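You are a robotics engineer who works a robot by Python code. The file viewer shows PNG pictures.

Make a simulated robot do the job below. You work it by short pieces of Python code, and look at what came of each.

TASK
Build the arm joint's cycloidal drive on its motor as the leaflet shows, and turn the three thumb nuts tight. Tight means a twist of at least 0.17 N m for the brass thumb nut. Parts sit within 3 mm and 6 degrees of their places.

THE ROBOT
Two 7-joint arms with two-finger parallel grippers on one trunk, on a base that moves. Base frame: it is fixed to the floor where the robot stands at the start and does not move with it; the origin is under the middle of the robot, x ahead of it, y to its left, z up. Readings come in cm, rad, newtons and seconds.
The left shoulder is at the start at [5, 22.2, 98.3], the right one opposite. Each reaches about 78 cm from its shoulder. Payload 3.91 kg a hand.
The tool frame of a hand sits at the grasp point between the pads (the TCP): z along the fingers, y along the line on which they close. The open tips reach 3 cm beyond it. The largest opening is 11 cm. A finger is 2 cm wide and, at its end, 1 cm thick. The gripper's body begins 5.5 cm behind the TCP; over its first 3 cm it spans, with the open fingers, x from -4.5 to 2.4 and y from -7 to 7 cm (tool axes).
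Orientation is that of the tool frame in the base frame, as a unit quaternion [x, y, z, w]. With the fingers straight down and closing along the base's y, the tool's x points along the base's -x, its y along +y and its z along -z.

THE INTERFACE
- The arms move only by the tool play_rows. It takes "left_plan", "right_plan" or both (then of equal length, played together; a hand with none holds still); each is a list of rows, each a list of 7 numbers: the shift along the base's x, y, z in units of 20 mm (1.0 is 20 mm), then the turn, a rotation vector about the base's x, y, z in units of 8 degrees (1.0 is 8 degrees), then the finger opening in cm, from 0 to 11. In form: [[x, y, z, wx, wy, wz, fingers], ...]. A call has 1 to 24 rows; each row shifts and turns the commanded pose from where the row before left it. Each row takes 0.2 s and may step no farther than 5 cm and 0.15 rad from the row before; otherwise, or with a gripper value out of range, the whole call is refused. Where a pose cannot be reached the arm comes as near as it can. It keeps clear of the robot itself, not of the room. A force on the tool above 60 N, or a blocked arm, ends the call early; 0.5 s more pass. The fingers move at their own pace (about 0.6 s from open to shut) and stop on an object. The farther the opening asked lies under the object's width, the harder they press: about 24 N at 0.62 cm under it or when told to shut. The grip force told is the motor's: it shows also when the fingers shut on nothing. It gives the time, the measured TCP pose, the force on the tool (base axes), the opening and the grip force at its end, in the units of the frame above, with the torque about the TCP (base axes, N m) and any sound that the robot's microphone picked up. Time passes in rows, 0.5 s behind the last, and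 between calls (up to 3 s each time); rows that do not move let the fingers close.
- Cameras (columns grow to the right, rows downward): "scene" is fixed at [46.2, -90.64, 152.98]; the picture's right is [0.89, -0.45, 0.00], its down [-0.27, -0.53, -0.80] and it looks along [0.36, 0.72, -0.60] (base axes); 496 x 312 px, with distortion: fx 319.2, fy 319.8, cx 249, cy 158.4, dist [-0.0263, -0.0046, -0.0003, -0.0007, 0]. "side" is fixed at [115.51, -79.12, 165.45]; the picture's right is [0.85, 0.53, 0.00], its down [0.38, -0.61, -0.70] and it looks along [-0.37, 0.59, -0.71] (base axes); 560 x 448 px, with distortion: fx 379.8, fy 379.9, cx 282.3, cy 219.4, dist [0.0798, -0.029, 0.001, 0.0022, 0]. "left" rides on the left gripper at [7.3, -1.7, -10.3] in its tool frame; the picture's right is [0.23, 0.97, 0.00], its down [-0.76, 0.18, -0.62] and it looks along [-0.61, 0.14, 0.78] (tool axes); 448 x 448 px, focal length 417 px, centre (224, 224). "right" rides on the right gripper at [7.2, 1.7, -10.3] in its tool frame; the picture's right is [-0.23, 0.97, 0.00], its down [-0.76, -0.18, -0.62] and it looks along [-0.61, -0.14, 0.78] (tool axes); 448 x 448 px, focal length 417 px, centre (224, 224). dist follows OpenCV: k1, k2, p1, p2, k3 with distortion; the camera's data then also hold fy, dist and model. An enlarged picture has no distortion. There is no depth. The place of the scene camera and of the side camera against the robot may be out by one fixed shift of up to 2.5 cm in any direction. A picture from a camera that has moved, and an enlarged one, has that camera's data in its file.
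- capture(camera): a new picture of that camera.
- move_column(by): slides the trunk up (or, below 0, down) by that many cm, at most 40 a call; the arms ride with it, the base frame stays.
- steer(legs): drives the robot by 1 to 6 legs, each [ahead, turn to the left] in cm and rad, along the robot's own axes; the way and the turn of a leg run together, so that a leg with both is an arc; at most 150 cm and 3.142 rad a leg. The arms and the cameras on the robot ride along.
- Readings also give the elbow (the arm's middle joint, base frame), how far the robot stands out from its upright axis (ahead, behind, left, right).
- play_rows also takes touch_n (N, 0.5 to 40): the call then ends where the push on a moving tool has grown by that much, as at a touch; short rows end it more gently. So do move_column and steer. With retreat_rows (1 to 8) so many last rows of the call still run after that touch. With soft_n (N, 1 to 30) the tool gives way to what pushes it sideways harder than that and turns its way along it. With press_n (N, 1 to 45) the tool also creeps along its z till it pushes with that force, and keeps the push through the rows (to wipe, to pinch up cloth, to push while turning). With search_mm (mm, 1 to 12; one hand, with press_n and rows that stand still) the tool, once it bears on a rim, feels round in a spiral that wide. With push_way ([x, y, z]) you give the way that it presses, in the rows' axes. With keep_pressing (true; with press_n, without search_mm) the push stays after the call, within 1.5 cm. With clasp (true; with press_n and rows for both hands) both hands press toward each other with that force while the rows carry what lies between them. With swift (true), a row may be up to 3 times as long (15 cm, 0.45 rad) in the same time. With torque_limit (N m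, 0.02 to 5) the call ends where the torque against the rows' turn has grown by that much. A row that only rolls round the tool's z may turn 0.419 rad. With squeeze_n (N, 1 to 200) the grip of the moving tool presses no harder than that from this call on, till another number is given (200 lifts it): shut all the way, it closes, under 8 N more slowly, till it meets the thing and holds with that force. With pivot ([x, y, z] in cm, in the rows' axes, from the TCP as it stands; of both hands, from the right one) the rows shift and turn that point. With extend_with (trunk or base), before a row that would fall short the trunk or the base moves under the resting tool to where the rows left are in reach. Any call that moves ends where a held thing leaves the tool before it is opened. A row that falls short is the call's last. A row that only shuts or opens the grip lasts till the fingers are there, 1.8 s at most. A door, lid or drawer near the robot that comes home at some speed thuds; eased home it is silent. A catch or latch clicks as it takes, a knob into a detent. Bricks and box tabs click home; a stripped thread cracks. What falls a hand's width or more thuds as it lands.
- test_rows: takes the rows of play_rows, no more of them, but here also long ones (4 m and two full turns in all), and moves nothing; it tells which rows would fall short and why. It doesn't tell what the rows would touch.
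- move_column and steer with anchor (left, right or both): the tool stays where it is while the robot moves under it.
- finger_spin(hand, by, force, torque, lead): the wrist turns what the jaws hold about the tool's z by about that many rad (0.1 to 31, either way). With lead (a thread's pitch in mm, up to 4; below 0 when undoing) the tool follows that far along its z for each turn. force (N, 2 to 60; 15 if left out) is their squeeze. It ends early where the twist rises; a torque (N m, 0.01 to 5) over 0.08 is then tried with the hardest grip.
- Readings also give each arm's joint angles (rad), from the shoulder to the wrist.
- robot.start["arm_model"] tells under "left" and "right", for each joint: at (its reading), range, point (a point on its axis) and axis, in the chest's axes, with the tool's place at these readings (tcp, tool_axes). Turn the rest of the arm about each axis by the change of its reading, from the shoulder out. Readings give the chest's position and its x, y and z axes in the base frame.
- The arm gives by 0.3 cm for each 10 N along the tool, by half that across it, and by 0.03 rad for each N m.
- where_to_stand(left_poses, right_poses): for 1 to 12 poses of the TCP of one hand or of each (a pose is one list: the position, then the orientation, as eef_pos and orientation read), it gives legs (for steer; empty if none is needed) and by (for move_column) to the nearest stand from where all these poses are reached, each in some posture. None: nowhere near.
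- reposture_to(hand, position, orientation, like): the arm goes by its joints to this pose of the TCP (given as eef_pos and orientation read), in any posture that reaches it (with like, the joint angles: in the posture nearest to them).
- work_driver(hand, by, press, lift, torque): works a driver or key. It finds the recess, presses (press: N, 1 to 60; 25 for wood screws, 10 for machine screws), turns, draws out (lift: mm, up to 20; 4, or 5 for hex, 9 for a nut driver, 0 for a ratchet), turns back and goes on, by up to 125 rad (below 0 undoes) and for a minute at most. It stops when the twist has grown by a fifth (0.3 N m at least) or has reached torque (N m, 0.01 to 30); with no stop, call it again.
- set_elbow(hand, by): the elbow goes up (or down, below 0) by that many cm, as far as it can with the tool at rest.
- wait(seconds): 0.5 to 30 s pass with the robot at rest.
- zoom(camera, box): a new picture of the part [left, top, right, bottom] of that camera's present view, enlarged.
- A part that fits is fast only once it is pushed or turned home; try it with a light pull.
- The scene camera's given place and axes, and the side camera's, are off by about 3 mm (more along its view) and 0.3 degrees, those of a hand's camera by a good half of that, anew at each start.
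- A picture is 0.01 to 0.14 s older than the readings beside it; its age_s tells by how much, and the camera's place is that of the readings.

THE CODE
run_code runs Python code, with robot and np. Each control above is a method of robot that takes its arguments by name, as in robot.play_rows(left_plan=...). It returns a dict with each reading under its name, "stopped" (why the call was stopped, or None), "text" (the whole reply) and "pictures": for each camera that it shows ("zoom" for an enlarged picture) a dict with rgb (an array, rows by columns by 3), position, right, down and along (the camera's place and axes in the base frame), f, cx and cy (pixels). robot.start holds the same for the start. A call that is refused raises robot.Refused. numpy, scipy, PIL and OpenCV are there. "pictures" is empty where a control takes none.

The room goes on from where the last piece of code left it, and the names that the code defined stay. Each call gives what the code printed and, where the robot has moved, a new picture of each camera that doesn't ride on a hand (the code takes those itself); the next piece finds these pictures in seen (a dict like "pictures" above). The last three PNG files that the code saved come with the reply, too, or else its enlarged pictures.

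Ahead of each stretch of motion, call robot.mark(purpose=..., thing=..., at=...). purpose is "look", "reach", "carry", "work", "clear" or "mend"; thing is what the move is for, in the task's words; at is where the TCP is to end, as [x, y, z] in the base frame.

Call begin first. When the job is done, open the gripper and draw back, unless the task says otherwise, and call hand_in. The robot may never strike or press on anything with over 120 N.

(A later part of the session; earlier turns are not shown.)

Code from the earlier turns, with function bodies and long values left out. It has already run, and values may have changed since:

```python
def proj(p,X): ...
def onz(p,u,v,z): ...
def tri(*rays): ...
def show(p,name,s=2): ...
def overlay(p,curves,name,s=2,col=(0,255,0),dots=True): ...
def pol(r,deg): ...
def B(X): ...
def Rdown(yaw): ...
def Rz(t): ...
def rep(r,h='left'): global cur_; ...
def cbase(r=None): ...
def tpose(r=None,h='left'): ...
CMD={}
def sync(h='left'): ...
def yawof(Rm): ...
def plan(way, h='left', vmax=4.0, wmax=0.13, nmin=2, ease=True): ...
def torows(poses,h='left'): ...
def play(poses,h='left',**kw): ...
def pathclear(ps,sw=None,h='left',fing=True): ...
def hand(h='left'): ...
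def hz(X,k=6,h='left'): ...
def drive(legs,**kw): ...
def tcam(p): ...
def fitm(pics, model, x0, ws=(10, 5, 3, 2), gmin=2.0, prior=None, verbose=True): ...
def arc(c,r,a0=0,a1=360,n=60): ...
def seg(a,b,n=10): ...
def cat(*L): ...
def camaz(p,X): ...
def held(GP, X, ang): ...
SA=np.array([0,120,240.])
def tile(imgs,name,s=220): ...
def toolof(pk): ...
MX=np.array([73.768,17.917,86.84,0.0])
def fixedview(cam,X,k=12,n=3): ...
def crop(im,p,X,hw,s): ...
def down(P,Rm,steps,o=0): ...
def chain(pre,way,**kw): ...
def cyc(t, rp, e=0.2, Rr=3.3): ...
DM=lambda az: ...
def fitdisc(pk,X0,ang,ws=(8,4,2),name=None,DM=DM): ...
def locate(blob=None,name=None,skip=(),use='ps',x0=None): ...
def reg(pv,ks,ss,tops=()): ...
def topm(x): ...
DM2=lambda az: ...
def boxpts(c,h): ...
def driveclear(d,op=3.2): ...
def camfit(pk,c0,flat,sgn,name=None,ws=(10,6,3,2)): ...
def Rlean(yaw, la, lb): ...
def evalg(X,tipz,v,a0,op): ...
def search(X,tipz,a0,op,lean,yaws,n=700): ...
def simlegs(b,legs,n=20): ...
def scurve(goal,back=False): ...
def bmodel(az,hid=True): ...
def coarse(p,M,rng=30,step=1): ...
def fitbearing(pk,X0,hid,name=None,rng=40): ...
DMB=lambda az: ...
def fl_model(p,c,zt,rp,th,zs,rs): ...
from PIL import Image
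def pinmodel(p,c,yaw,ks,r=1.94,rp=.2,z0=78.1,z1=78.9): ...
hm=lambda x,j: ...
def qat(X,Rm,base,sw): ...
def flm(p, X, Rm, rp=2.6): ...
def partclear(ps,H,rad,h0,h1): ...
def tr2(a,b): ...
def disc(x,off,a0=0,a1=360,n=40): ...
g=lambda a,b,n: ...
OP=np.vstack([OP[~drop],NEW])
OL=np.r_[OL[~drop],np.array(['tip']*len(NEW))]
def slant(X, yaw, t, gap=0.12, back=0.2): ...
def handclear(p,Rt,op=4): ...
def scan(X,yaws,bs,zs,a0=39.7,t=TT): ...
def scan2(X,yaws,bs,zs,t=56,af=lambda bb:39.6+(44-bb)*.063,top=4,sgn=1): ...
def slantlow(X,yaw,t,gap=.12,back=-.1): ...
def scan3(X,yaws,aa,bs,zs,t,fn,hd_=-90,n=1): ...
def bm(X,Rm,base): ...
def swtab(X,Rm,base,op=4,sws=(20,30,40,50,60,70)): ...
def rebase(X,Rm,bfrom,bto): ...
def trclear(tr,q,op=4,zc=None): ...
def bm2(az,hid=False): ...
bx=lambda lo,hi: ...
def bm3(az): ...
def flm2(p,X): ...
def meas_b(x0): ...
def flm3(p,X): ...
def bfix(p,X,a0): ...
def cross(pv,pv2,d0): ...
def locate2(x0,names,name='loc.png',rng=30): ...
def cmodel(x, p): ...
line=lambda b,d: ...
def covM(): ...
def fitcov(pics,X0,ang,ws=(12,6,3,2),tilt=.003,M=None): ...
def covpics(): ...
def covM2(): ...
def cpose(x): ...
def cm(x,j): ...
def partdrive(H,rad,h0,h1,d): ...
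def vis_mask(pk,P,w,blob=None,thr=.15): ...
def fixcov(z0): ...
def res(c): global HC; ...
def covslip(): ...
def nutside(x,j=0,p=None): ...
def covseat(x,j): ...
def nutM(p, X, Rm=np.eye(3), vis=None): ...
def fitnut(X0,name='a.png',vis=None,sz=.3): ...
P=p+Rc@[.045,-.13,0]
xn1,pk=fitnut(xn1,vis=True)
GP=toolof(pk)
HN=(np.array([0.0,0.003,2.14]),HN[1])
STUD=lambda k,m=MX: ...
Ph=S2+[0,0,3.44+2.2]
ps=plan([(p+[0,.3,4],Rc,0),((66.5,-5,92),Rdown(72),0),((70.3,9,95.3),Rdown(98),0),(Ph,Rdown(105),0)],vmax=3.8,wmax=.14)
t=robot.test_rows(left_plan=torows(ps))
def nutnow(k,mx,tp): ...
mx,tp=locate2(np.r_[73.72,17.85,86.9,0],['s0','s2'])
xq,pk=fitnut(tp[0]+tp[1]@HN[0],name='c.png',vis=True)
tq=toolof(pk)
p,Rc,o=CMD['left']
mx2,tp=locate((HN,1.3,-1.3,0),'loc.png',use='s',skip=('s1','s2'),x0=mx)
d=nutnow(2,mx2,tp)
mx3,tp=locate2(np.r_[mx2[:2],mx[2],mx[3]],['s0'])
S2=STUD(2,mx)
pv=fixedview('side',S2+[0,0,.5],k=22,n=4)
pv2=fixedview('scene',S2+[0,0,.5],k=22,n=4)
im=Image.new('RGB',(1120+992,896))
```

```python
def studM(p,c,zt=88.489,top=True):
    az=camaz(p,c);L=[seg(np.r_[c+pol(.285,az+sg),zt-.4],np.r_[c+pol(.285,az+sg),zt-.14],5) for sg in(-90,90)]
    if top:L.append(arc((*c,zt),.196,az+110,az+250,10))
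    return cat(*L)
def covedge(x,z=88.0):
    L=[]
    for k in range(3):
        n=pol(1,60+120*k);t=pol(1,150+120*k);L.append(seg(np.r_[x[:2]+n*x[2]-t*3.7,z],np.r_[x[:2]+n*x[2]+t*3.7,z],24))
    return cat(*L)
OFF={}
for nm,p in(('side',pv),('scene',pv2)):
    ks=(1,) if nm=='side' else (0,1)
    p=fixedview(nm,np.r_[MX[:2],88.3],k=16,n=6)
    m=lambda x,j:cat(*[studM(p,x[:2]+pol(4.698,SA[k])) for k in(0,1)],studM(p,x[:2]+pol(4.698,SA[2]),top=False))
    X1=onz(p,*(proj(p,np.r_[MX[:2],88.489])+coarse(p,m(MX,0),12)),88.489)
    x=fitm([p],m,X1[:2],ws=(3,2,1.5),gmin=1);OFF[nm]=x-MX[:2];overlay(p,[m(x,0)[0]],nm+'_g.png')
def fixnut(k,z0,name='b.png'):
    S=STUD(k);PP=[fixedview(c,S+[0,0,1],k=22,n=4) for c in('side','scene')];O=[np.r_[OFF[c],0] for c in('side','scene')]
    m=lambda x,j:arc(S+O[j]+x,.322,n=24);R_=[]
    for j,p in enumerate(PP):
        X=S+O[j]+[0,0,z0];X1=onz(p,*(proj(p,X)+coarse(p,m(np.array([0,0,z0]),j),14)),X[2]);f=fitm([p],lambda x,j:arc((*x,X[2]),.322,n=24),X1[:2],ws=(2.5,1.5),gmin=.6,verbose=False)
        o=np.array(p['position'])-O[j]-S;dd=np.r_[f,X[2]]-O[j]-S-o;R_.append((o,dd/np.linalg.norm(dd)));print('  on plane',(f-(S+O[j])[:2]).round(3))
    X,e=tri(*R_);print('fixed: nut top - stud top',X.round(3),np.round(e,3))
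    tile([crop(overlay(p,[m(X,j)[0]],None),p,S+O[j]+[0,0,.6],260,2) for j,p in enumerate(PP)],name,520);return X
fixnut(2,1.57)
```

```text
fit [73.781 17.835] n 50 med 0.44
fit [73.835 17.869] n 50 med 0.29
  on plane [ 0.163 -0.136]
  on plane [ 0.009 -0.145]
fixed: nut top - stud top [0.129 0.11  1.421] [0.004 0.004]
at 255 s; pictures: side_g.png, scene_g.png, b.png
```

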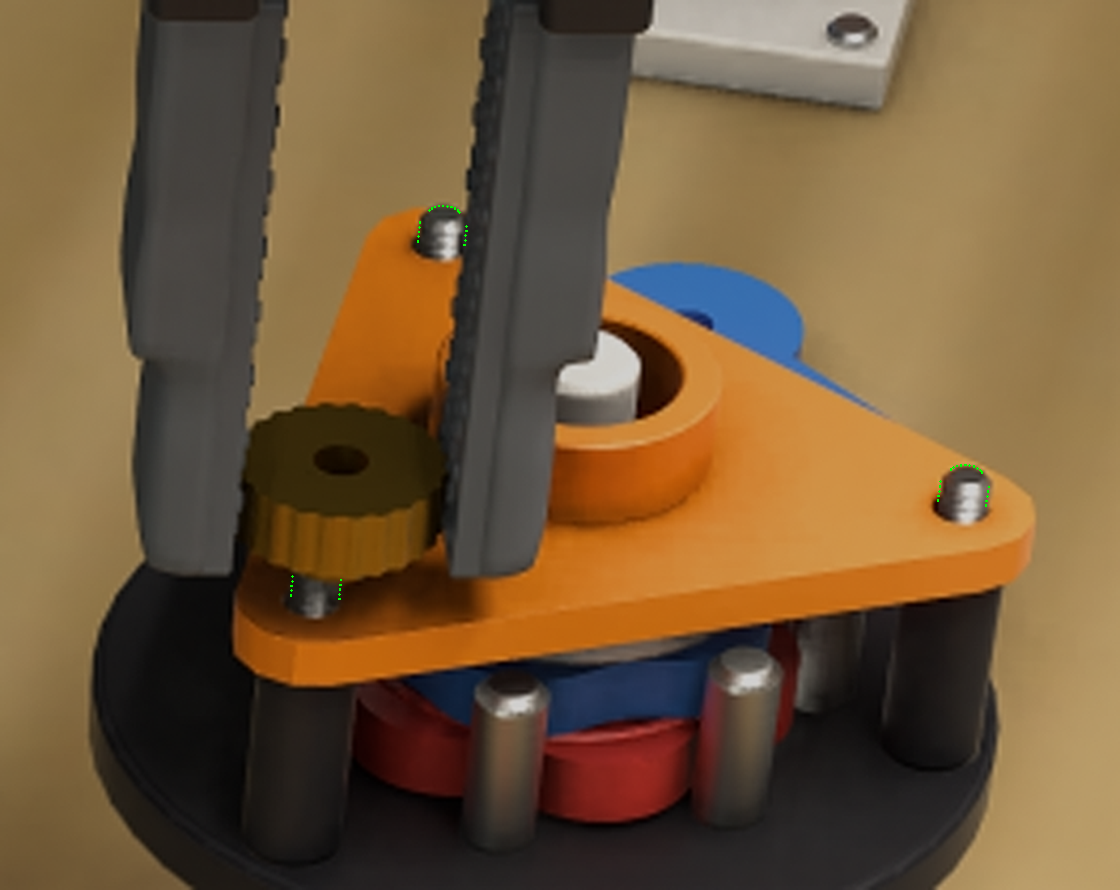

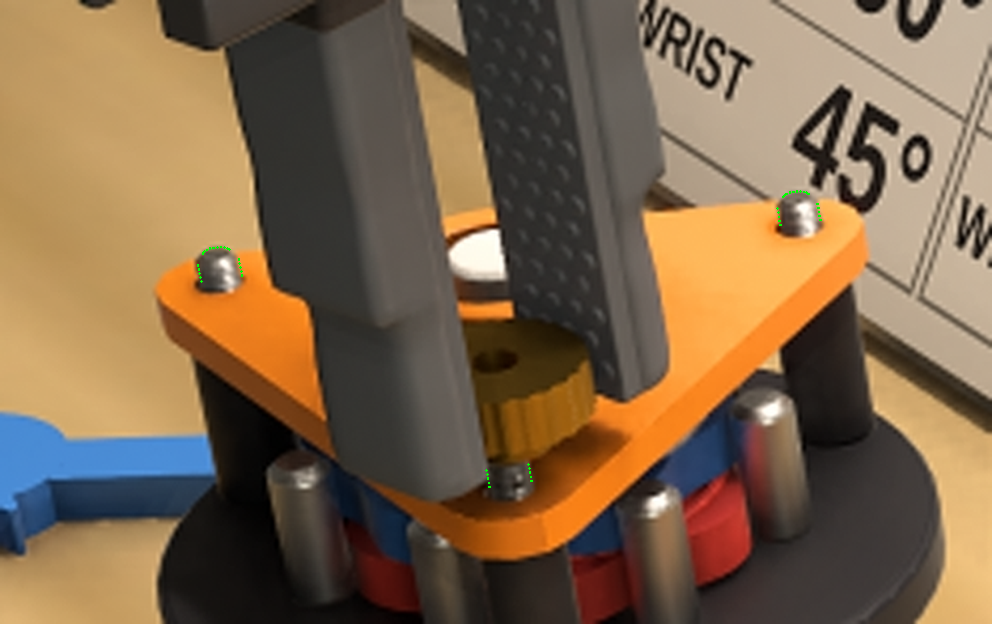

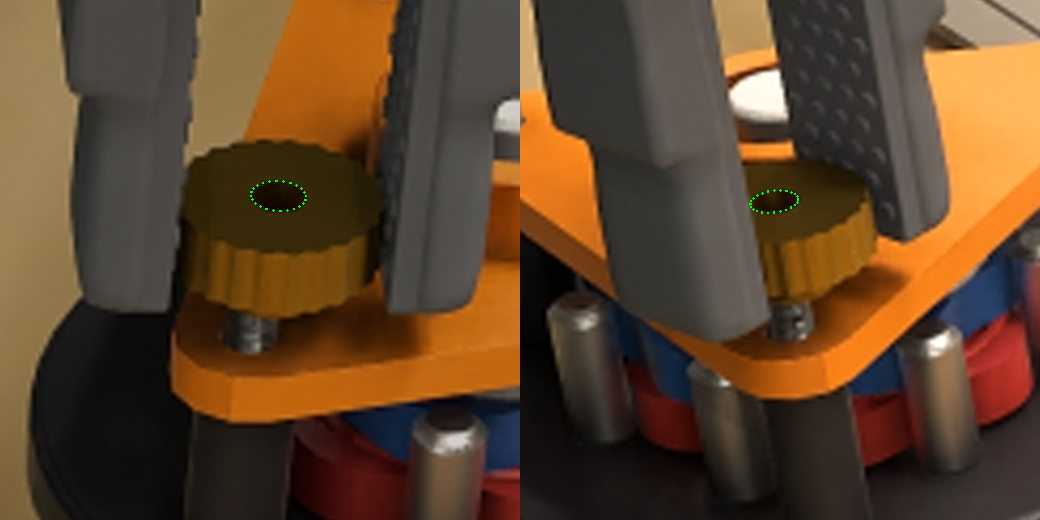

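```python
p,Rc,o=CMD['left']
r=play([(p-[.125,.12,0],Rc,0)])
X=fixnut(2,1.42)
mx2,tp=locate((HN,1.3,-1.3,0),None,use='',x0=mx);d=nutnow(2,mx2,tp)
```

```text
t 255.9 stop None | tcp [71.38 13.73 92.15] yaw 104.9 z [ 0.  0. -1.] F [-0.5, 0.5, -0.9] M [0.01, 0.03, 0.01] w 2.41 18.5
   q [ 0.874  2.361 -1.028  2.349 -1.213  1.25   0.316] sw 65 base [27.03 31.49] -89.5 chest [ 26.79  31.41 105.86] [44.5, 29.3, 51.3, 33.9]
    ["left joints allow a turn about the tool's z of: [3.316, -2.793]"]
  on plane [-0.002  0.078]
  on plane [0.049 0.095]
fixed: nut top - stud top [0.008 0.005 1.469] [0.002 0.002]
rim [73.653 17.722 86.785  0.148] 76 motor [73.654 17.733 86.767  0.148] [] []
nut bottom - stud top [0.028 0.061 0.294] tool z [-0.    -0.002 -1.   ]
at 256 s; pictures: scene, side, b.png
```

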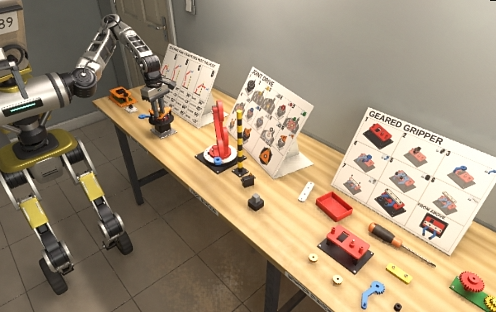

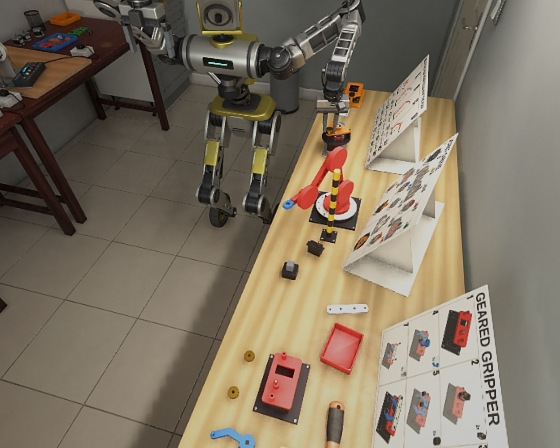

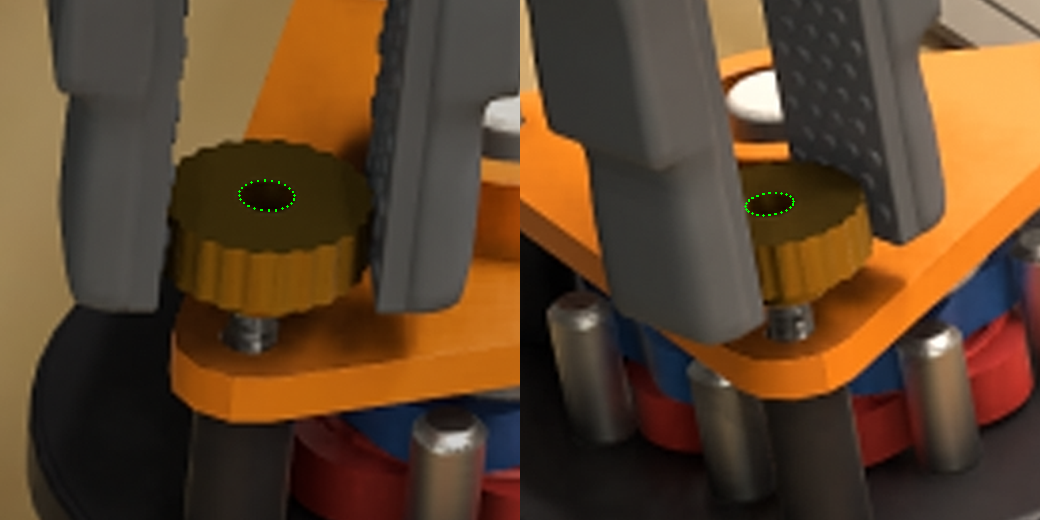

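```python
p,Rc,o=CMD['left']
r=play(down(p-[0,0.01,.08],Rc,[.07,.06,.06,.06,.06,.06,.06,.06,.06,.06,.06]),touch_n=3)
print(r['text'][:0]);X=fixnut(2,1.2)
```

```text
t 257.3 stop stopped in row 5 (left hand): the force on the tool changed by as much as was asked; the commanded pose now lies on the row's line, as far along as the tool got | tcp [71.3  13.73 91.93] yaw 104.9 z [ 0.  0. -1.] F [0.3, 0.1, 0.0] M [0.02, -0.01, 0.03] w 2.39 19.1
   q [ 0.871  2.358 -1.035  2.351 -1.22   1.243  0.318] sw 65 base [27.03 31.49] -89.5 chest [ 26.79  31.41 105.86] [44.5, 29.3, 51.3, 33.9]
    ["left joints allow a turn about the tool's z of: [3.316, -2.793]", "stopped in row 5 (left hand): the force on the tool changed by as much as was asked; the commanded pose now lies on the row's line, as far along as the tool got"]

  on plane [-0.007  0.043]
  on plane [0.006 0.032]
fixed: nut top - stud top [-0.003  0.015  1.214] [0.004 0.004]
at 257 s; pictures: scene, side, b.png
```

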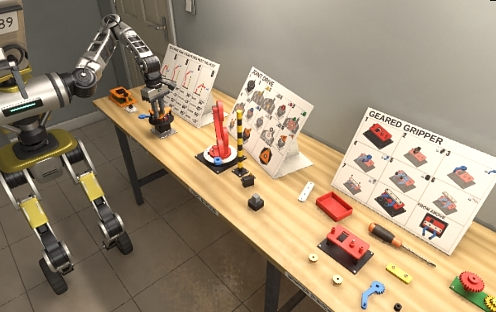

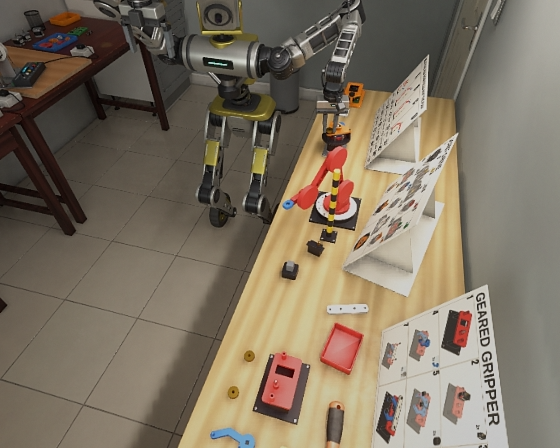

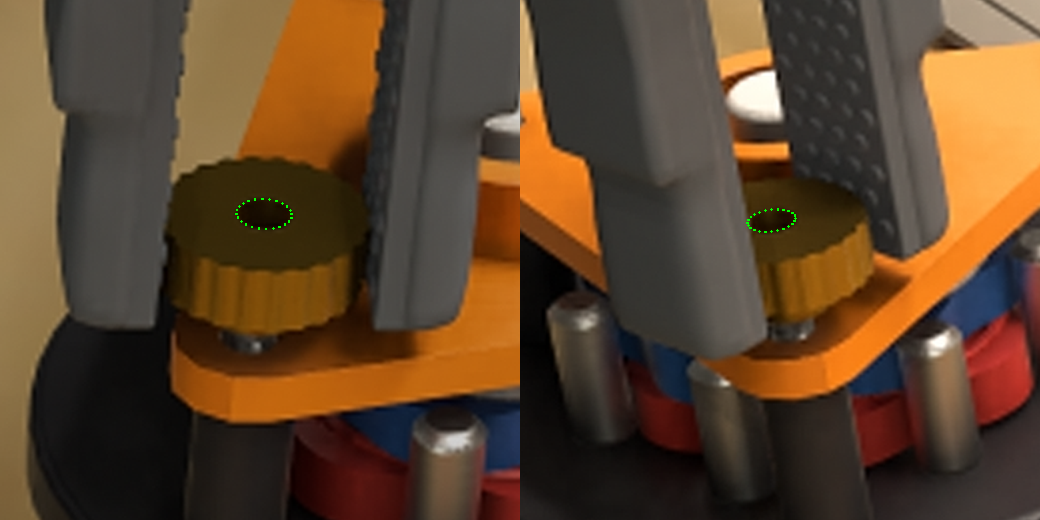

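```python
robot.mark(purpose='work',thing='first brass thumb nut',at=[float(v) for v in B(tpose()[0]-[0,0,.39])])
def spin(by,**kw):
    r=rep(robot.finger_spin(hand='left',by=by,**kw));sync();CMD['left'][2]=cur_['left_gripper_width']
    print([l for l in r['text'].split('\n') if not l.startswith(('clock','left_','right_','trunk','robot x','stands','chest','stops so'))]);return r
r=spin(3.2,force=15,torque=.26,lead=1.0)
print({k:v for k,v in r.items() if k not in('pictures','text') and not k.startswith(('right','chest'))})
X=fixnut(2,1.17)
xq,pk=fitnut(tpose()[0]-[0,0,2.14],name='c.png',vis=True);tq=toolof(pk);print('nut in tool',(tq[1].T@(xq-tq[0])).round(3))
```

```text
t 272.8 stop None | tcp [71.39 13.68 91.74] yaw 102.9 z [ 0.     0.003 -1.   ] F [-0.2, 0.4, -0.7] M [0.0, -0.04, 0.01] w 3.85 0.0
   q [ 0.745  2.412 -1.     2.351 -1.166  1.141  0.243] sw 58 base [27.03 31.49] -89.5 chest [ 26.79  31.41 105.86] [44.5, 29.3, 50.5, 33.9]
['fingers rolled: 3.194', 'strokes: 3']
{'stopped': None, 'clock': 272.8, 'left_eef_pos': [64.74, 33.05, 91.74], 'left_orientation': [0.862, -0.507, -0.001, -0.001], 'left_force': [-0.2, 0.4, -0.7], 'left_mean force': [0.1, 0.26, -0.02], 'left_moment': [0.0, -0.04, 0.01], 'left_gripper_width': 3.85, 'left_finger_force': 0.0, 'left_joint angles': [0.745, 2.412, -1.0, 2.351, -1.166, 1.141, 0.243], 'left_elbow': [56.12, 58.19, 121.87], 'trunk travel left (down, up)': [-30.2, 18.1], 'robot x, y, heading': [17.17, 37.78, -1.28], 'stands out': [44.5, 29.3, 50.5, 33.9], 'stops so far': 1, 'fingers rolled': 3.194, 'strokes': 3}
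  on plane [-0.003  0.009]
  on plane [-0.    -0.001]
fixed: nut top - stud top [-0.002 -0.002  1.174] [0.003 0.003]
fit [71.404 13.803 89.755] n 114 med 1.58
nut in tool [-0.012 -0.002  2.072]
at 273 s; pictures: scene, side, b.png, c.png
```

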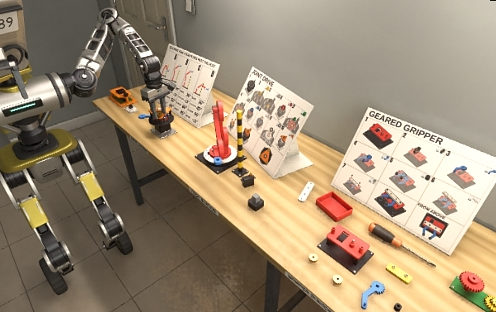

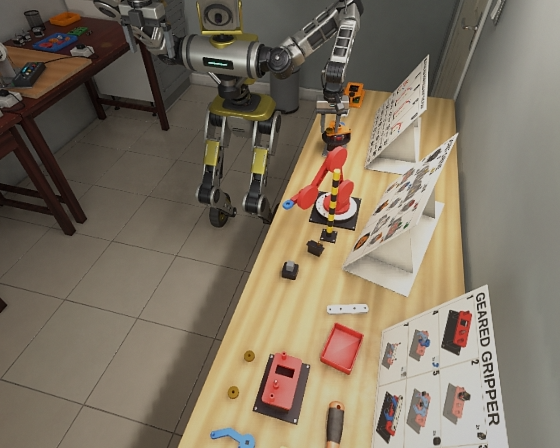

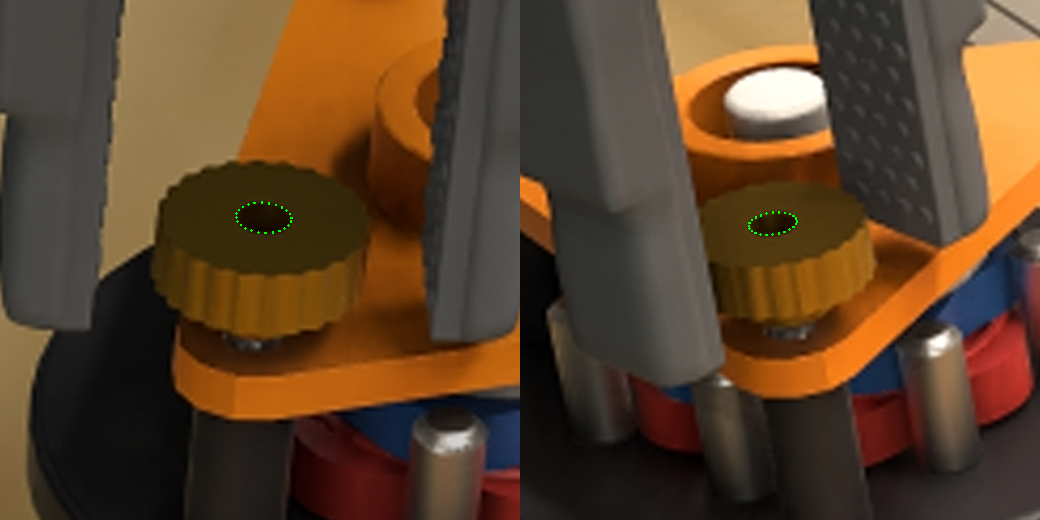

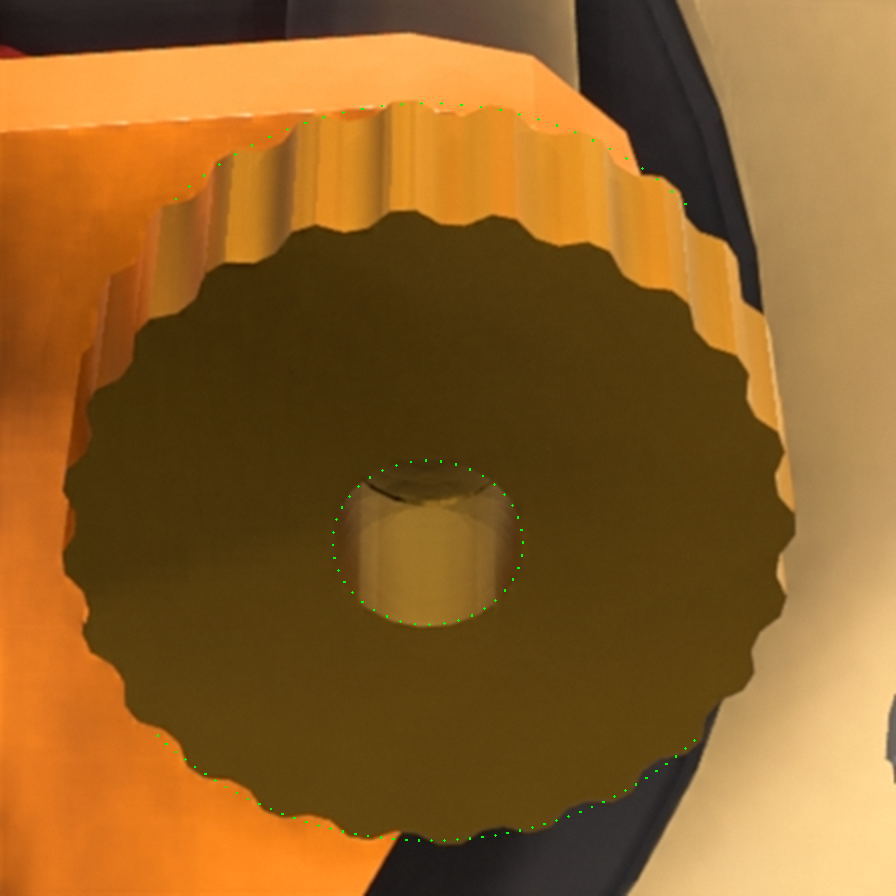

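```python
r=spin(30,force=15,torque=.26,lead=0.95)
X=fixnut(2,.85)
xq,pk=fitnut(tpose()[0]-[0,0,2.14],name='c.png',vis=True);tq=toolof(pk);print('nut in tool',(tq[1].T@(xq-tq[0])).round(3))
```

```text
t 339.0 stop None | tcp [71.26 13.67 91.55] yaw -67.6 z [-0.002  0.013 -1.   ] F [-0.3, 0.7, -0.5] M [0.01, -0.01, -0.02] w 3.79 0.0
   q [ 0.963  2.306 -1.08   2.351 -1.272  1.321 -2.655] sw 70 base [27.03 31.49] -89.5 chest [ 26.71  31.45 105.94] [44.5, 29.3, 52.2, 34.0]
['fingers rolled: 21.817', 'strokes: 8']
  on plane [ 0.003 -0.024]
  on plane [-0.023 -0.043]
fixed: nut top - stud top [-0.002  0.006  0.826] [0.004 0.004]
fit [71.3   13.7   89.421] n 119 med 1.43
nut in tool [-0.004  0.025  2.141]
at 339 s; pictures: scene, side, b.png, c.png
```

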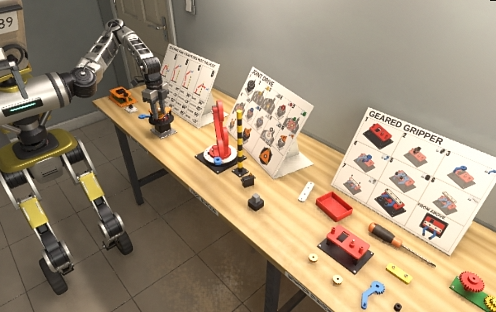

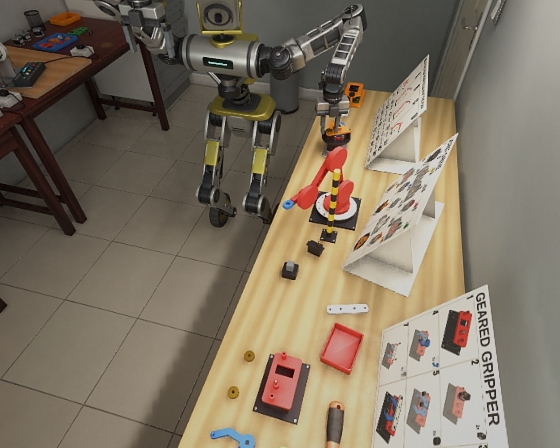

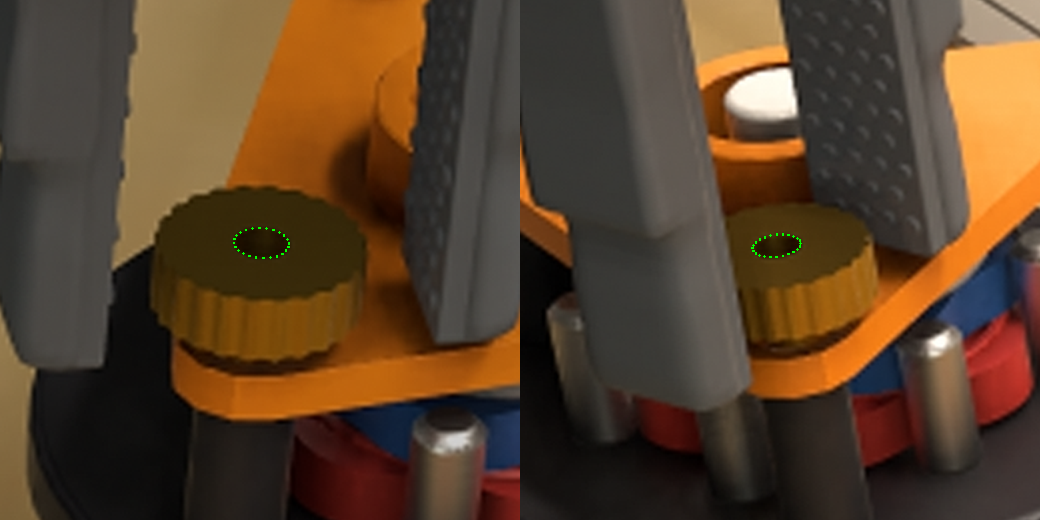

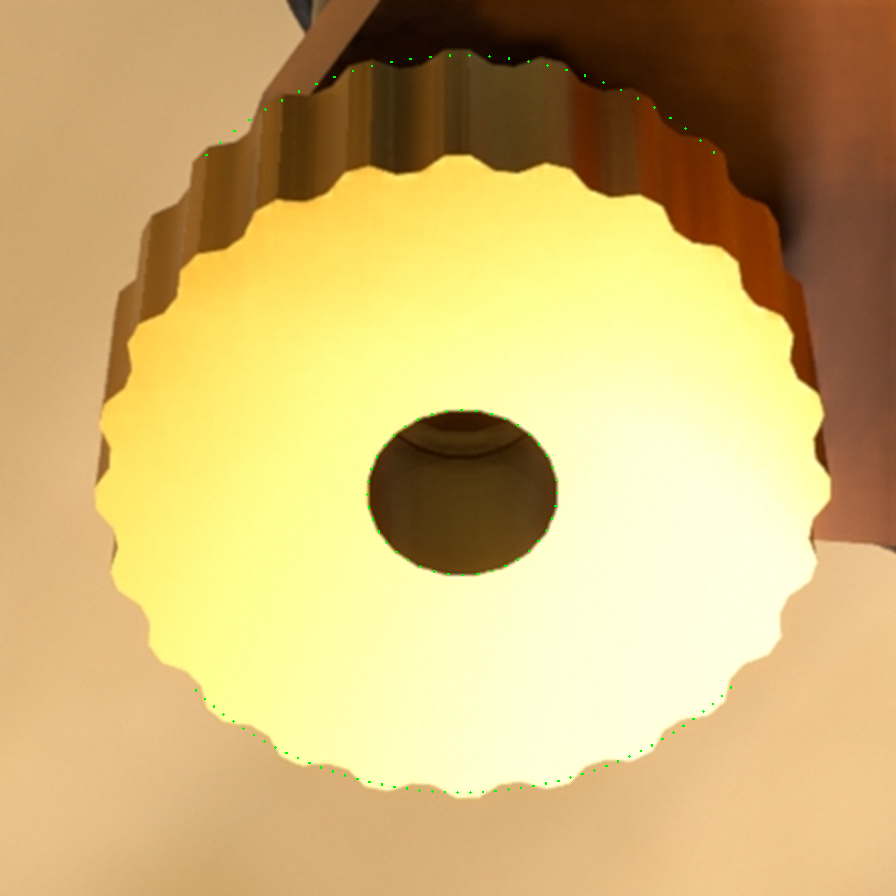

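```python
print(r['text']);print([k for k in r if k!='pictures'])
Image.fromarray(seen['scene']['rgb']).save('scene.png')
```

```text
clock: 339.0
left_eef_pos: [64.62, 33.01, 91.55]
left_orientation: [0.434, 0.901, 0.004, -0.005]
left_force: [-0.3, 0.7, -0.5]
left_mean force: [0.1, -0.11, -0.01]
left_moment: [0.01, -0.01, -0.02]
left_gripper_width: 3.79
left_finger_force: 0.0
left_joint angles: [0.963, 2.306, -1.08, 2.351, -1.272, 1.321, -2.655]
left_elbow: [57.45, 60.28, 117.19]
right_eef_pos: [21.64, -2.38, 122.67]
right_orientation: [0.598, 0.802, 0.0, 0.0]
right_force: [-0.1, -0.5, 0.6]
right_mean force: [0.14, 0.03, -0.12]
right_moment: [-0.01, 0.01, 0.03]
right_gripper_width: 11.0
right_finger_force: 0.0
right_joint angles: [2.435, 0.237, -1.695, 1.098, -0.827, 2.009, -2.164]
right_elbow: [-2.21, 6.53, 128.2]
trunk travel left (down, up): [-30.2, 18.1]
robot x, y, heading: [17.17, 37.78, -1.28]
stands out: [44.5, 29.3, 52.2, 34.0]
chest position: [16.88, 37.65, 105.94]
chest axes: [[0.286, -0.9582, 0.0], [0.9582, 0.286, 0.0], [0.0, 0.0, 1.0]]
stops so far: 1
fingers rolled: 21.817
strokes: 8
['stopped', 'text', 'clock', 'left_eef_pos', 'left_orientation', 'left_force', 'left_mean force', 'left_moment', 'left_gripper_width', 'left_finger_force', 'left_joint angles', 'left_elbow', 'right_eef_pos', 'right_orientation', 'right_force', 'right_mean force', 'right_moment', 'right_gripper_width', 'right_finger_force', 'right_joint angles', 'right_elbow', 'trunk travel left (down, up)', 'robot x, y, heading', 'stands out', 'chest position', 'chest axes', 'stops so far', 'fingers rolled', 'strokes']
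at 339 s; pictures: scene.png
```

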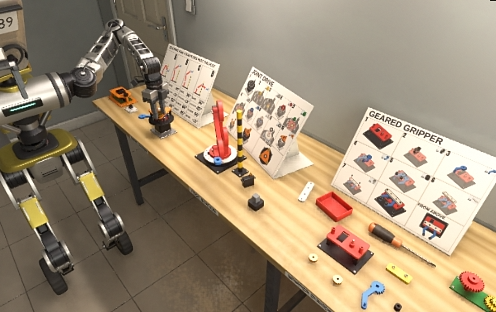

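```python
r=spin(8,force=15,torque=.26,lead=1.0)
X=fixnut(2,.82)
xq,pk=fitnut(tpose()[0]-[0,0,2.14],name='c.png',vis=True);tq=toolof(pk);print('nut in tool',(tq[1].T@(xq-tq[0])).round(3))
```

```text
t 416.6 stop it turns too hard, or the strokes slip, at about 0.23 N m | tcp [71.29 13.7  91.83] yaw 90.6 z [ 0.004  0.008 -1.   ] F [0.2, 0.1, -0.4] M [-0.04, 0.01, 0.0] w 11.0 0.1
   q [ 0.749  2.402 -1.002  2.354 -1.18   1.15   0.038] sw 59 base [27.03 31.49] -89.5 chest [ 26.81  31.44 106.11] [44.5, 29.3, 51.4, 34.1]
['fingers rolled: 3.386', 'strokes: 6', 'stopped: it turns too hard, or the strokes slip, at about 0.23 N m']
  on plane [-0.002  0.007]
  on plane [-0.009 -0.011]
fixed: nut top - stud top [-0.002  0.007  0.815] [0.004 0.004]
fit [71.343 13.743 89.412] n 119 med 1.12
nut in tool [ 0.046 -0.009  2.464]
at 417 s; pictures: scene, side, b.png, c.png
```

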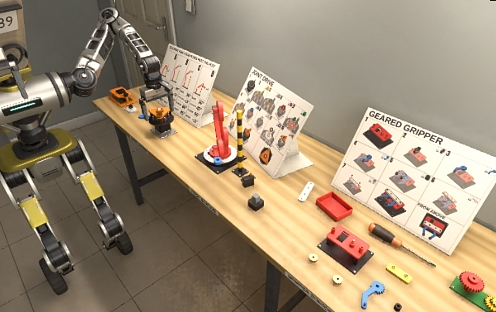

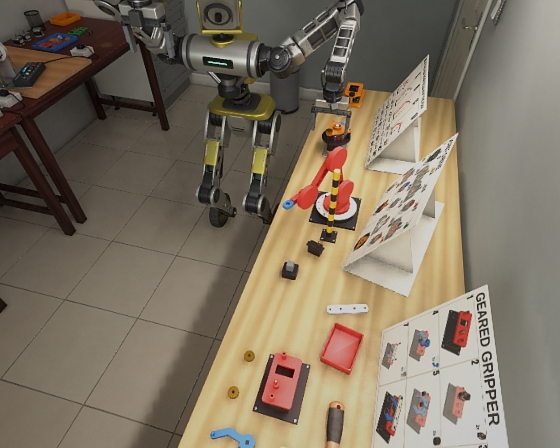

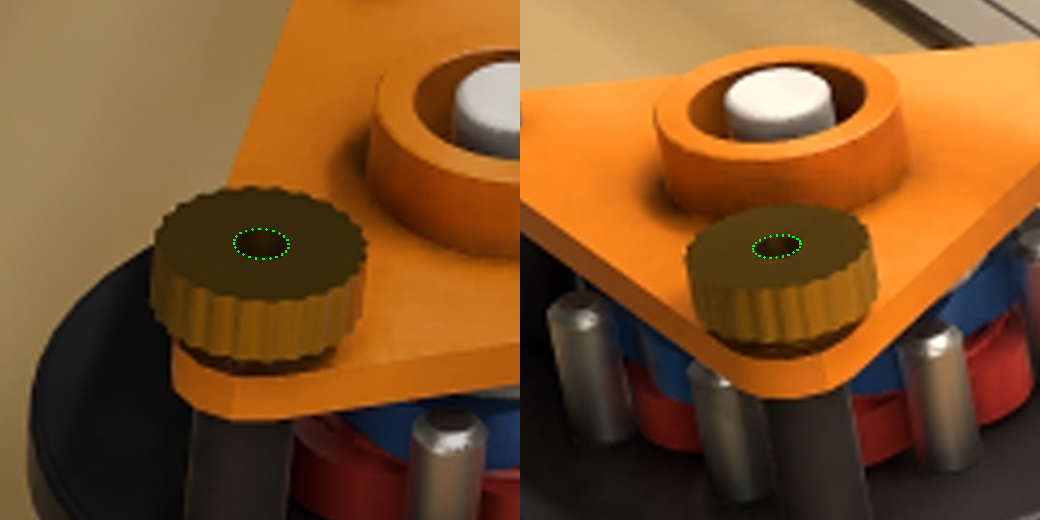

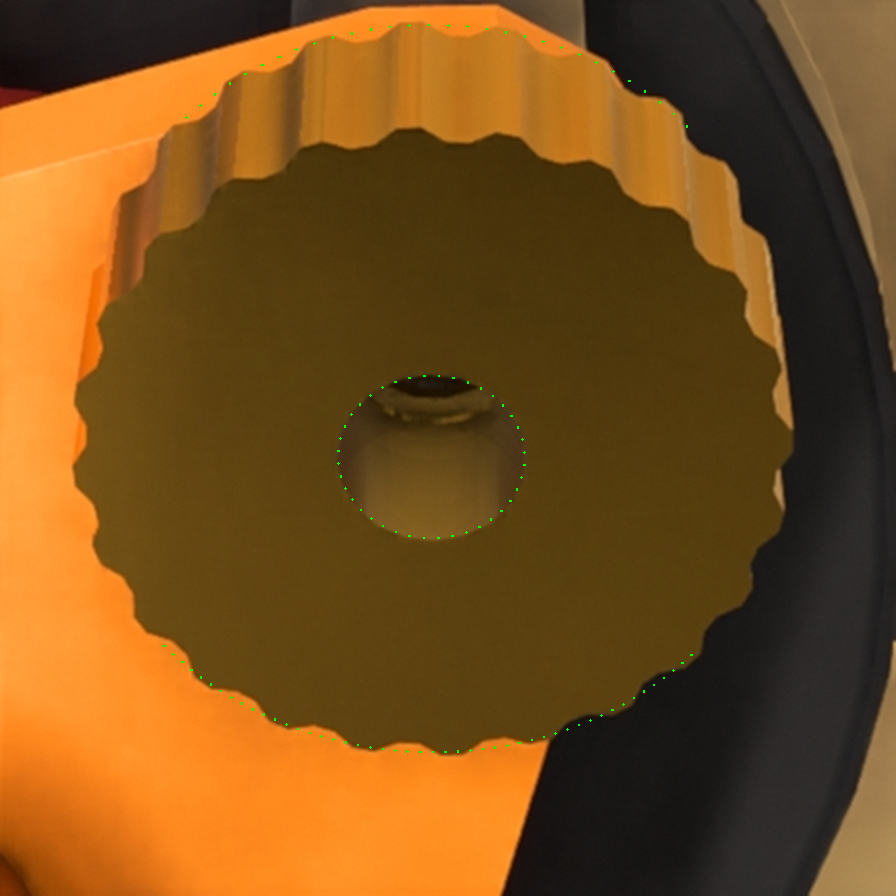

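```python
def roll(ang,step,o,dz=0,**kw):
    # ang>0: clockwise from above (about the tool's z)
    p,Rc,_=CMD['left'];n=int(np.ceil(abs(ang)/step-1e-6))
    return [(p-[0,0,dz*(i+1)/n],Rc@Rz(ang*(i+1)/n),o) for i in range(n)]
p,Rc,o=CMD['left'];P=p+Rc@[.03,-.01,.33]
r=play([((p+P)/2,Rc,6),(P,Rc,3.4),(P,Rc,0)],squeeze_n=200)
y0=yawof(tpose()[1]);pk0=tcam(hz(B(tpose()[0]-[0,0,2.3]),5))
r=play(roll(.6,.04,0),torque_limit=.22)
print('turned',y0-yawof(tpose()[1]))
pk1=tcam(hz(B(tpose()[0]-[0,0,2.3]),5));tile([overlay(pk0,[],None),overlay(pk1,[],None)],'a.png',600)
```

```text
t 417.8 stop None | tcp [71.3  13.73 91.58] yaw 90.2 z [ 0.004  0.008 -1.   ] F [-0.4, -1.3, 0.5] M [0.0, -0.03, -0.04] w 2.37 23.8
   q [ 0.745  2.396 -1.012  2.356 -1.19   1.138  0.042] sw 58 base [27.03 31.49] -89.5 chest [ 26.8   31.44 106.11] [44.5, 29.3, 50.6, 34.1]
    ["left joints allow a turn about the tool's z of: [3.142, -3.142]"]
t 419.0 stop stopped in row 3 (left hand): the torque grew by the amount asked; the commanded pose is now the measured one | tcp [71.31 13.74 91.58] yaw 85.6 z [ 0.001  0.006 -1.   ] F [0.5, 0.4, 0.2] M [-0.05, 0.03, -0.03] w 2.37 24.4
   q [ 0.757  2.391 -1.016  2.356 -1.196  1.148 -0.037] sw 59 base [27.03 31.49] -89.5 chest [ 26.81  31.44 106.11] [44.5, 29.3, 50.7, 34.1]
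    ["left joints allow a turn about the tool's z of: [2.967, -3.142]", 'stopped in row 3 (left hand): the torque grew by the amount asked; the commanded pose is now the measured one']
turned 4.653603890335788
at 419 s; pictures: scene, side, a.png
```

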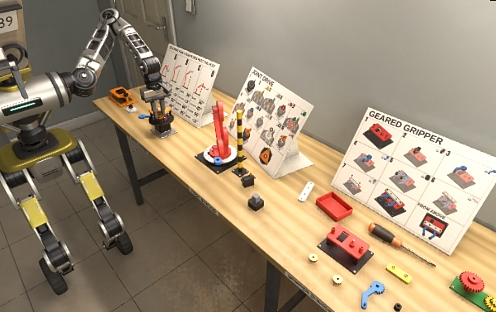

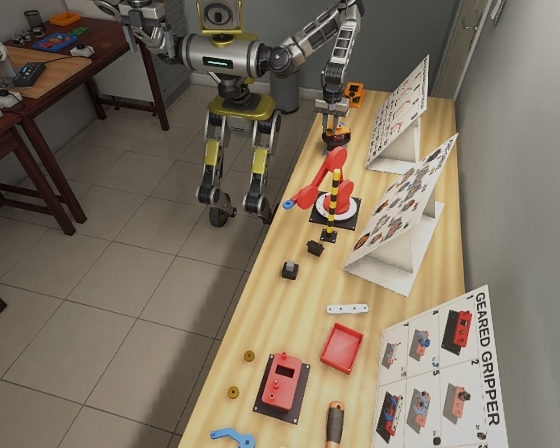

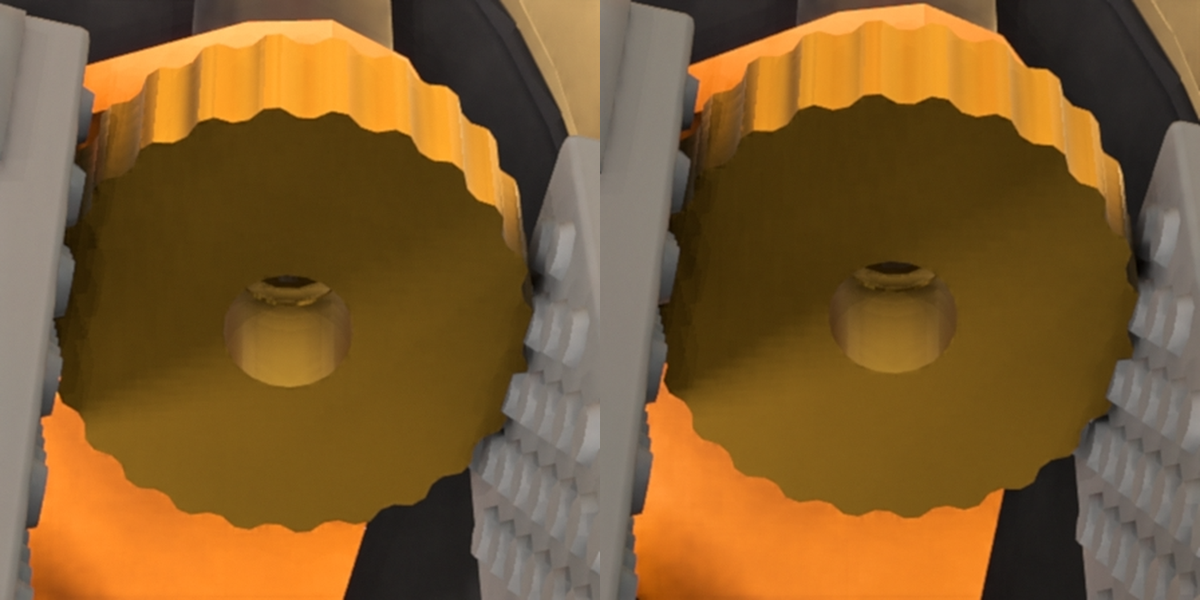

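```python
pS=fixedview('side',[74,-76,81],k=4,n=2);pC=fixedview('scene',[74,-76,81],k=4,n=2);show(pS,'a.png',2);show(pC,'b.png',2)
```

```text
at 419 s; pictures: a.png, b.png
```

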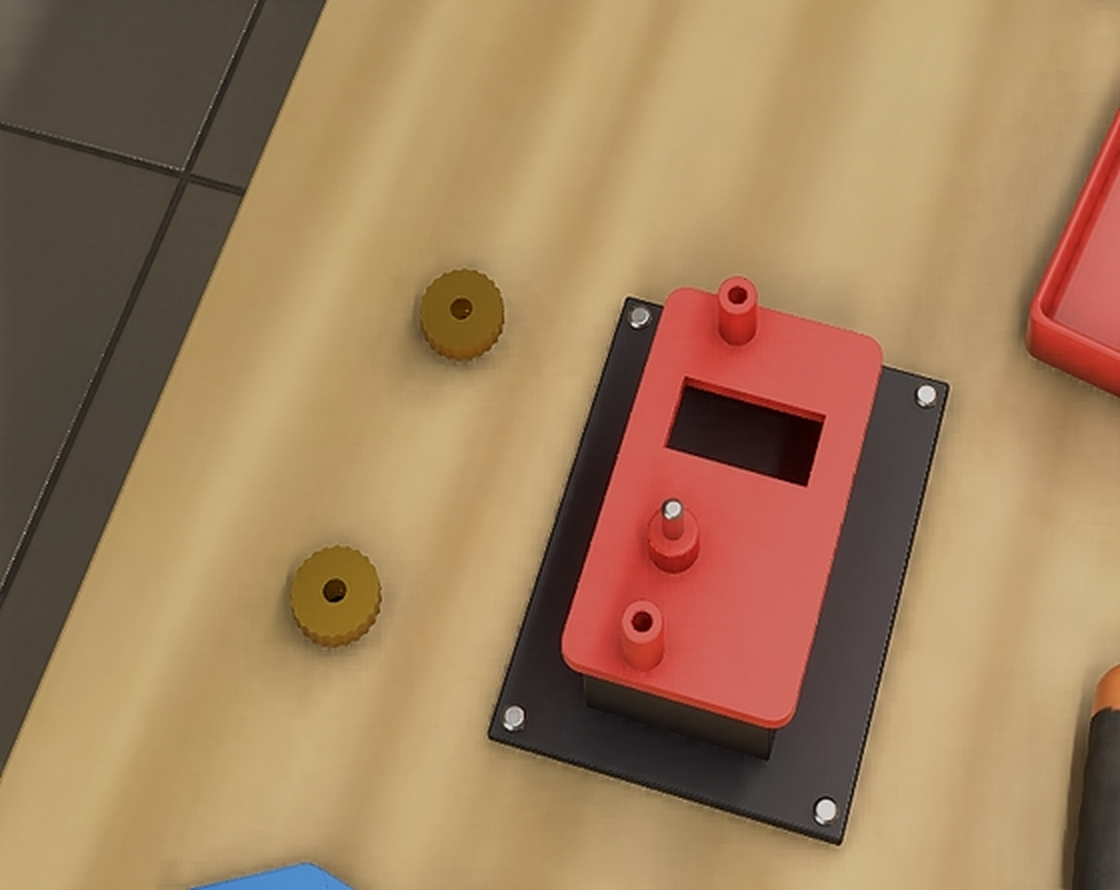

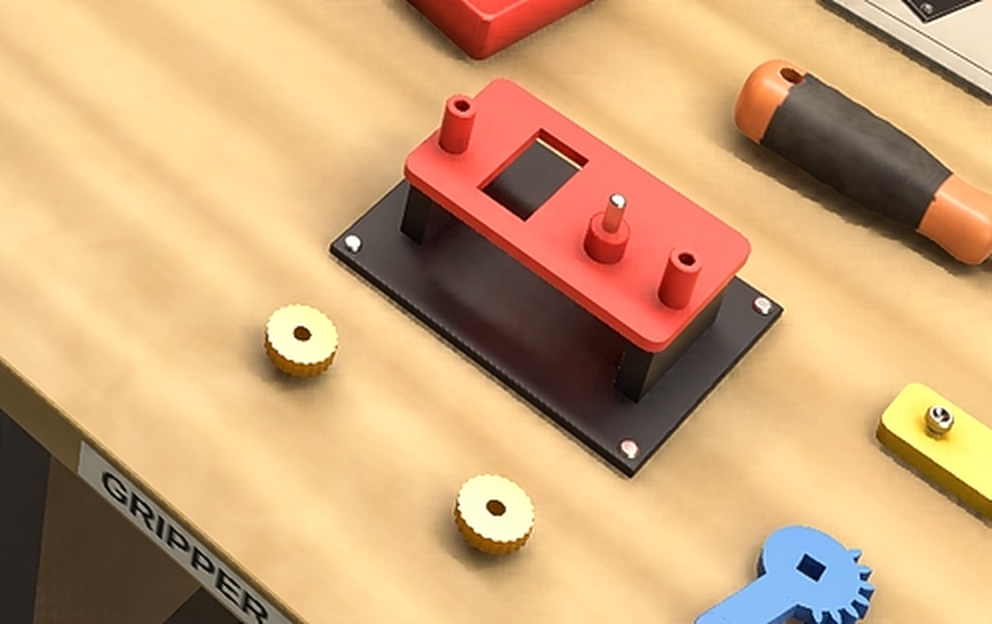

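```python
A=[tr2((737,295),(461,105))[0],tr2((672,509),(617,201))[0],tr2((641,621),(687,259))[0],tr2((683,379),(479,189))[0],tr2((640,316),(352,242))[0],tr2((513,716),(629,447))[0],tr2((825,810),(762,304))[0]];print(np.array(A))
zt=A[3][2];C4=np.array([onz(pS,u/2,v/2,zt) for u,v in[(670,284),(886,340),(792,724),(558,660)]]);print(C4.round(1))
g=np.linspace(0,1,14);plate=np.array([(C4[0]*(1-s)+C4[1]*s)*(1-t)+(C4[3]*(1-s)+C4[2]*s)*t for s in g[::2].tolist()+[1] for t in g])
pegs=np.vstack([arc(np.r_[a[:2],z],.55,n=8)[0] for a in A[:3] for z in np.linspace(zt,a[2],4)])
basep=np.array([(73.6+s*9.8,-69.7-t*13.6,78.5) for s in g[::2] for t in g])
NEW=np.vstack([plate,pegs,basep]);OP=np.vstack([OP,NEW]);OL=np.r_[OL,np.array(['kit']*len(NEW))]
N2=np.array([69.25,-71.3]);N3=np.array([68.55,-80.0]);b=cbase()
for N,bb in((N2,-34),(N3,-42)):
    for y in(60,90,120,150,180):swtab(np.r_[N,81.4],Rdown(y),(27.6,bb,b[2],106),4,(40,55,70))
Image.fromarray(seen['scene']['rgb']).save('scene.png')
```

```text
[[ 77.88 -71.37  84.62]
 [ 77.89 -77.77  85.09]
 [ 77.88 -80.61  84.66]
 [ 76.83 -73.27  82.57]
 [ 74.49 -70.05  78.54]
 [ 74.47 -81.9   78.63]
 [ 83.27 -81.87  78.58]]
[[ 75.7 -70.7  82.6]
 [ 82.1 -70.6  82.6]
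 [ 82.2 -81.3  82.6]
 [ 75.8 -81.4  82.6]]
[ 69.2 -71.3  81.4] 40:0.33/0.9fing:kit 55:0.54/0.9fing:kit 70:0.35/0.9fing:kit
[ 69.2 -71.3  81.4] 40:0.33/0.8fing:kit 55:0.54/0.8fing:kit 70:0.35/0.8fing:kit
[ 69.2 -71.3  81.4] 40:0.33/0.9fing:kit 55:0.54/0.9fing:kit 70:0.35/0.9fing:kit
[ 69.2 -71.3  81.4] 40:0.33/2.0fing:kit 55:0.54/2.0fing:kit 70:0.35/2.0fing:kit
[ 69.2 -71.3  81.4] 40:0.33/3.3fing:kit 55:0.54/3.3fing:kit 70:0.35/3.3fing:kit
[ 68.6 -80.   81.4] 40:0.32/1.6fing:kit 55:0.49/1.6fing:kit 70:0.28/1.6fing:kit
[ 68.6 -80.   81.4] 40:0.32/1.6fing:kit 55:0.49/1.5fing:kit 70:0.28/1.5fing:kit
[ 68.6 -80.   81.4] 40:0.32/1.5fing:kit 55:0.49/1.5fing:kit 70:0.28/1.5fing:kit
[ 68.6 -80.   81.4] 40:0.32/2.5fing:kit 55:0.49/2.5fing:kit 70:0.28/2.5fing:kit
[ 68.6 -80.   81.4] 40:0.32/4.1fing:kit 55:0.49/4.0fing:kit 70:0.28/4.0fing:kit
at 419 s; pictures: scene.png
```

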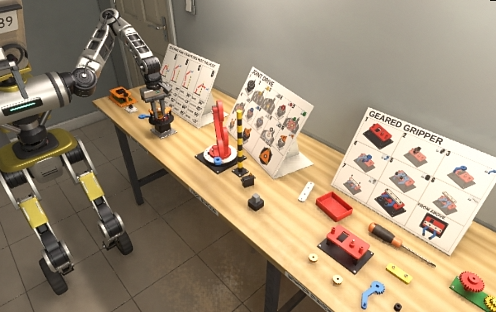

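```python
p,Rc,o=CMD['left'];b=cbase();d=65.5
XT=np.array([64.8,b[1]-31,102])
ps=chain([(p,Rc,3.8)],[(p+[0,0,2.5],Rc,3.8),((69,9.5,99),Rdown(103),3.8),(XT,Rdown(122),3.8)],vmax=3.4)
pathclear(ps,(55,65));t=robot.test_rows(left_plan=torows(ps));print(t['text'])
robot.mark(purpose='clear',thing='first brass thumb nut',at=[float(v) for v in B(XT)])
r=play(ps)
c=trclear(line(cbase(),d),np.array(cur_['left_joint angles']),3.8);print(c)
if c[0]>3 and not r['stopped']:
    robot.mark(purpose='reach',thing='second brass thumb nut',at=[float(v) for v in B(np.r_[N2,81.4])])
    r=drive([(d,0)])
    ps=plan([(np.r_[N2+[-1,1.5],92],Rdown(141),3.8),(np.r_[N2,84.6],Rdown(150),3.8)],vmax=3.6);o=pathclear(ps,(50,60));t=robot.test_rows(left_plan=torows(ps));print(t['text'])
    if t['text'].startswith('every') and not r['stopped']:
        r=play(ps);xn2,pk=fitnut(np.r_[N2,79.2]);tq=toolof(pk);print('nut in tool',(tq[1].T@(xn2-tq[0])).round(3))
```

```text
{55: (14.4, 'cam:toy', 0.07), 65: (14.4, 'cam:toy', 0.16)}
every row is in reach
t 421.7 stop None | tcp [ 64.84   0.35 101.84] yaw 122.3 z [ 0.002  0.006 -1.   ] F [0.1, 0.1, 0.6] M [0.01, 0.01, -0.01] w 3.85 0.2
   q [ 0.171  2.229 -0.056  2.04  -0.923  1.417  0.895] sw 61 base [27.03 31.49] -89.5 chest [ 26.81  31.44 106.09] [44.5, 29.3, 53.0, 34.1]
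    ["left joints allow a turn about the tool's z of: [4.014, -2.269]"]
(4.721814491539188, 'fing:toy', [27.0, 6.0])
t 425.6 stop None | tcp [ 65.77 -64.23 101.97] yaw 122.7 z [-0.001  0.006 -1.   ] F [-0.2, 0.5, -0.1] M [-0.02, -0.02, 0.02] w 3.85 0.0
   q [ 0.175  2.227 -0.058  2.042 -0.923  1.415  0.894] sw 61 base [ 27.06 -33.46] -89.3 chest [ 27.41 -33.5  106.19] [44.5, 29.3, 53.0, 34.1]
{50: (3.7, 'fing:kit', 0.2), 60: (3.7, 'fing:kit', 0.34)}
every row is in reach
t 427.7 stop None | tcp [ 69.22 -71.31  84.5 ] yaw 150.0 z [ 0.006 -0.002 -1.   ] F [-0.1, -0.5, -0.1] M [-0.01, -0.01, -0.02] w 3.85 0.0
   q [-0.52   2.208  0.003  1.854 -1.103  0.902  1.328] sw 44 base [ 27.06 -33.49] -89.3 chest [ 27.42 -33.52 106.19] [44.5, 29.3, 53.0, 34.1]
    ["left joints allow a turn about the tool's z of: [4.363, -1.92]"]
fit [ 69.256 -71.226  79.354] n 119 med 0.71
nut in tool [ 0.064 -0.026  5.1  ]
at 428 s; pictures: scene, side, a.png
```

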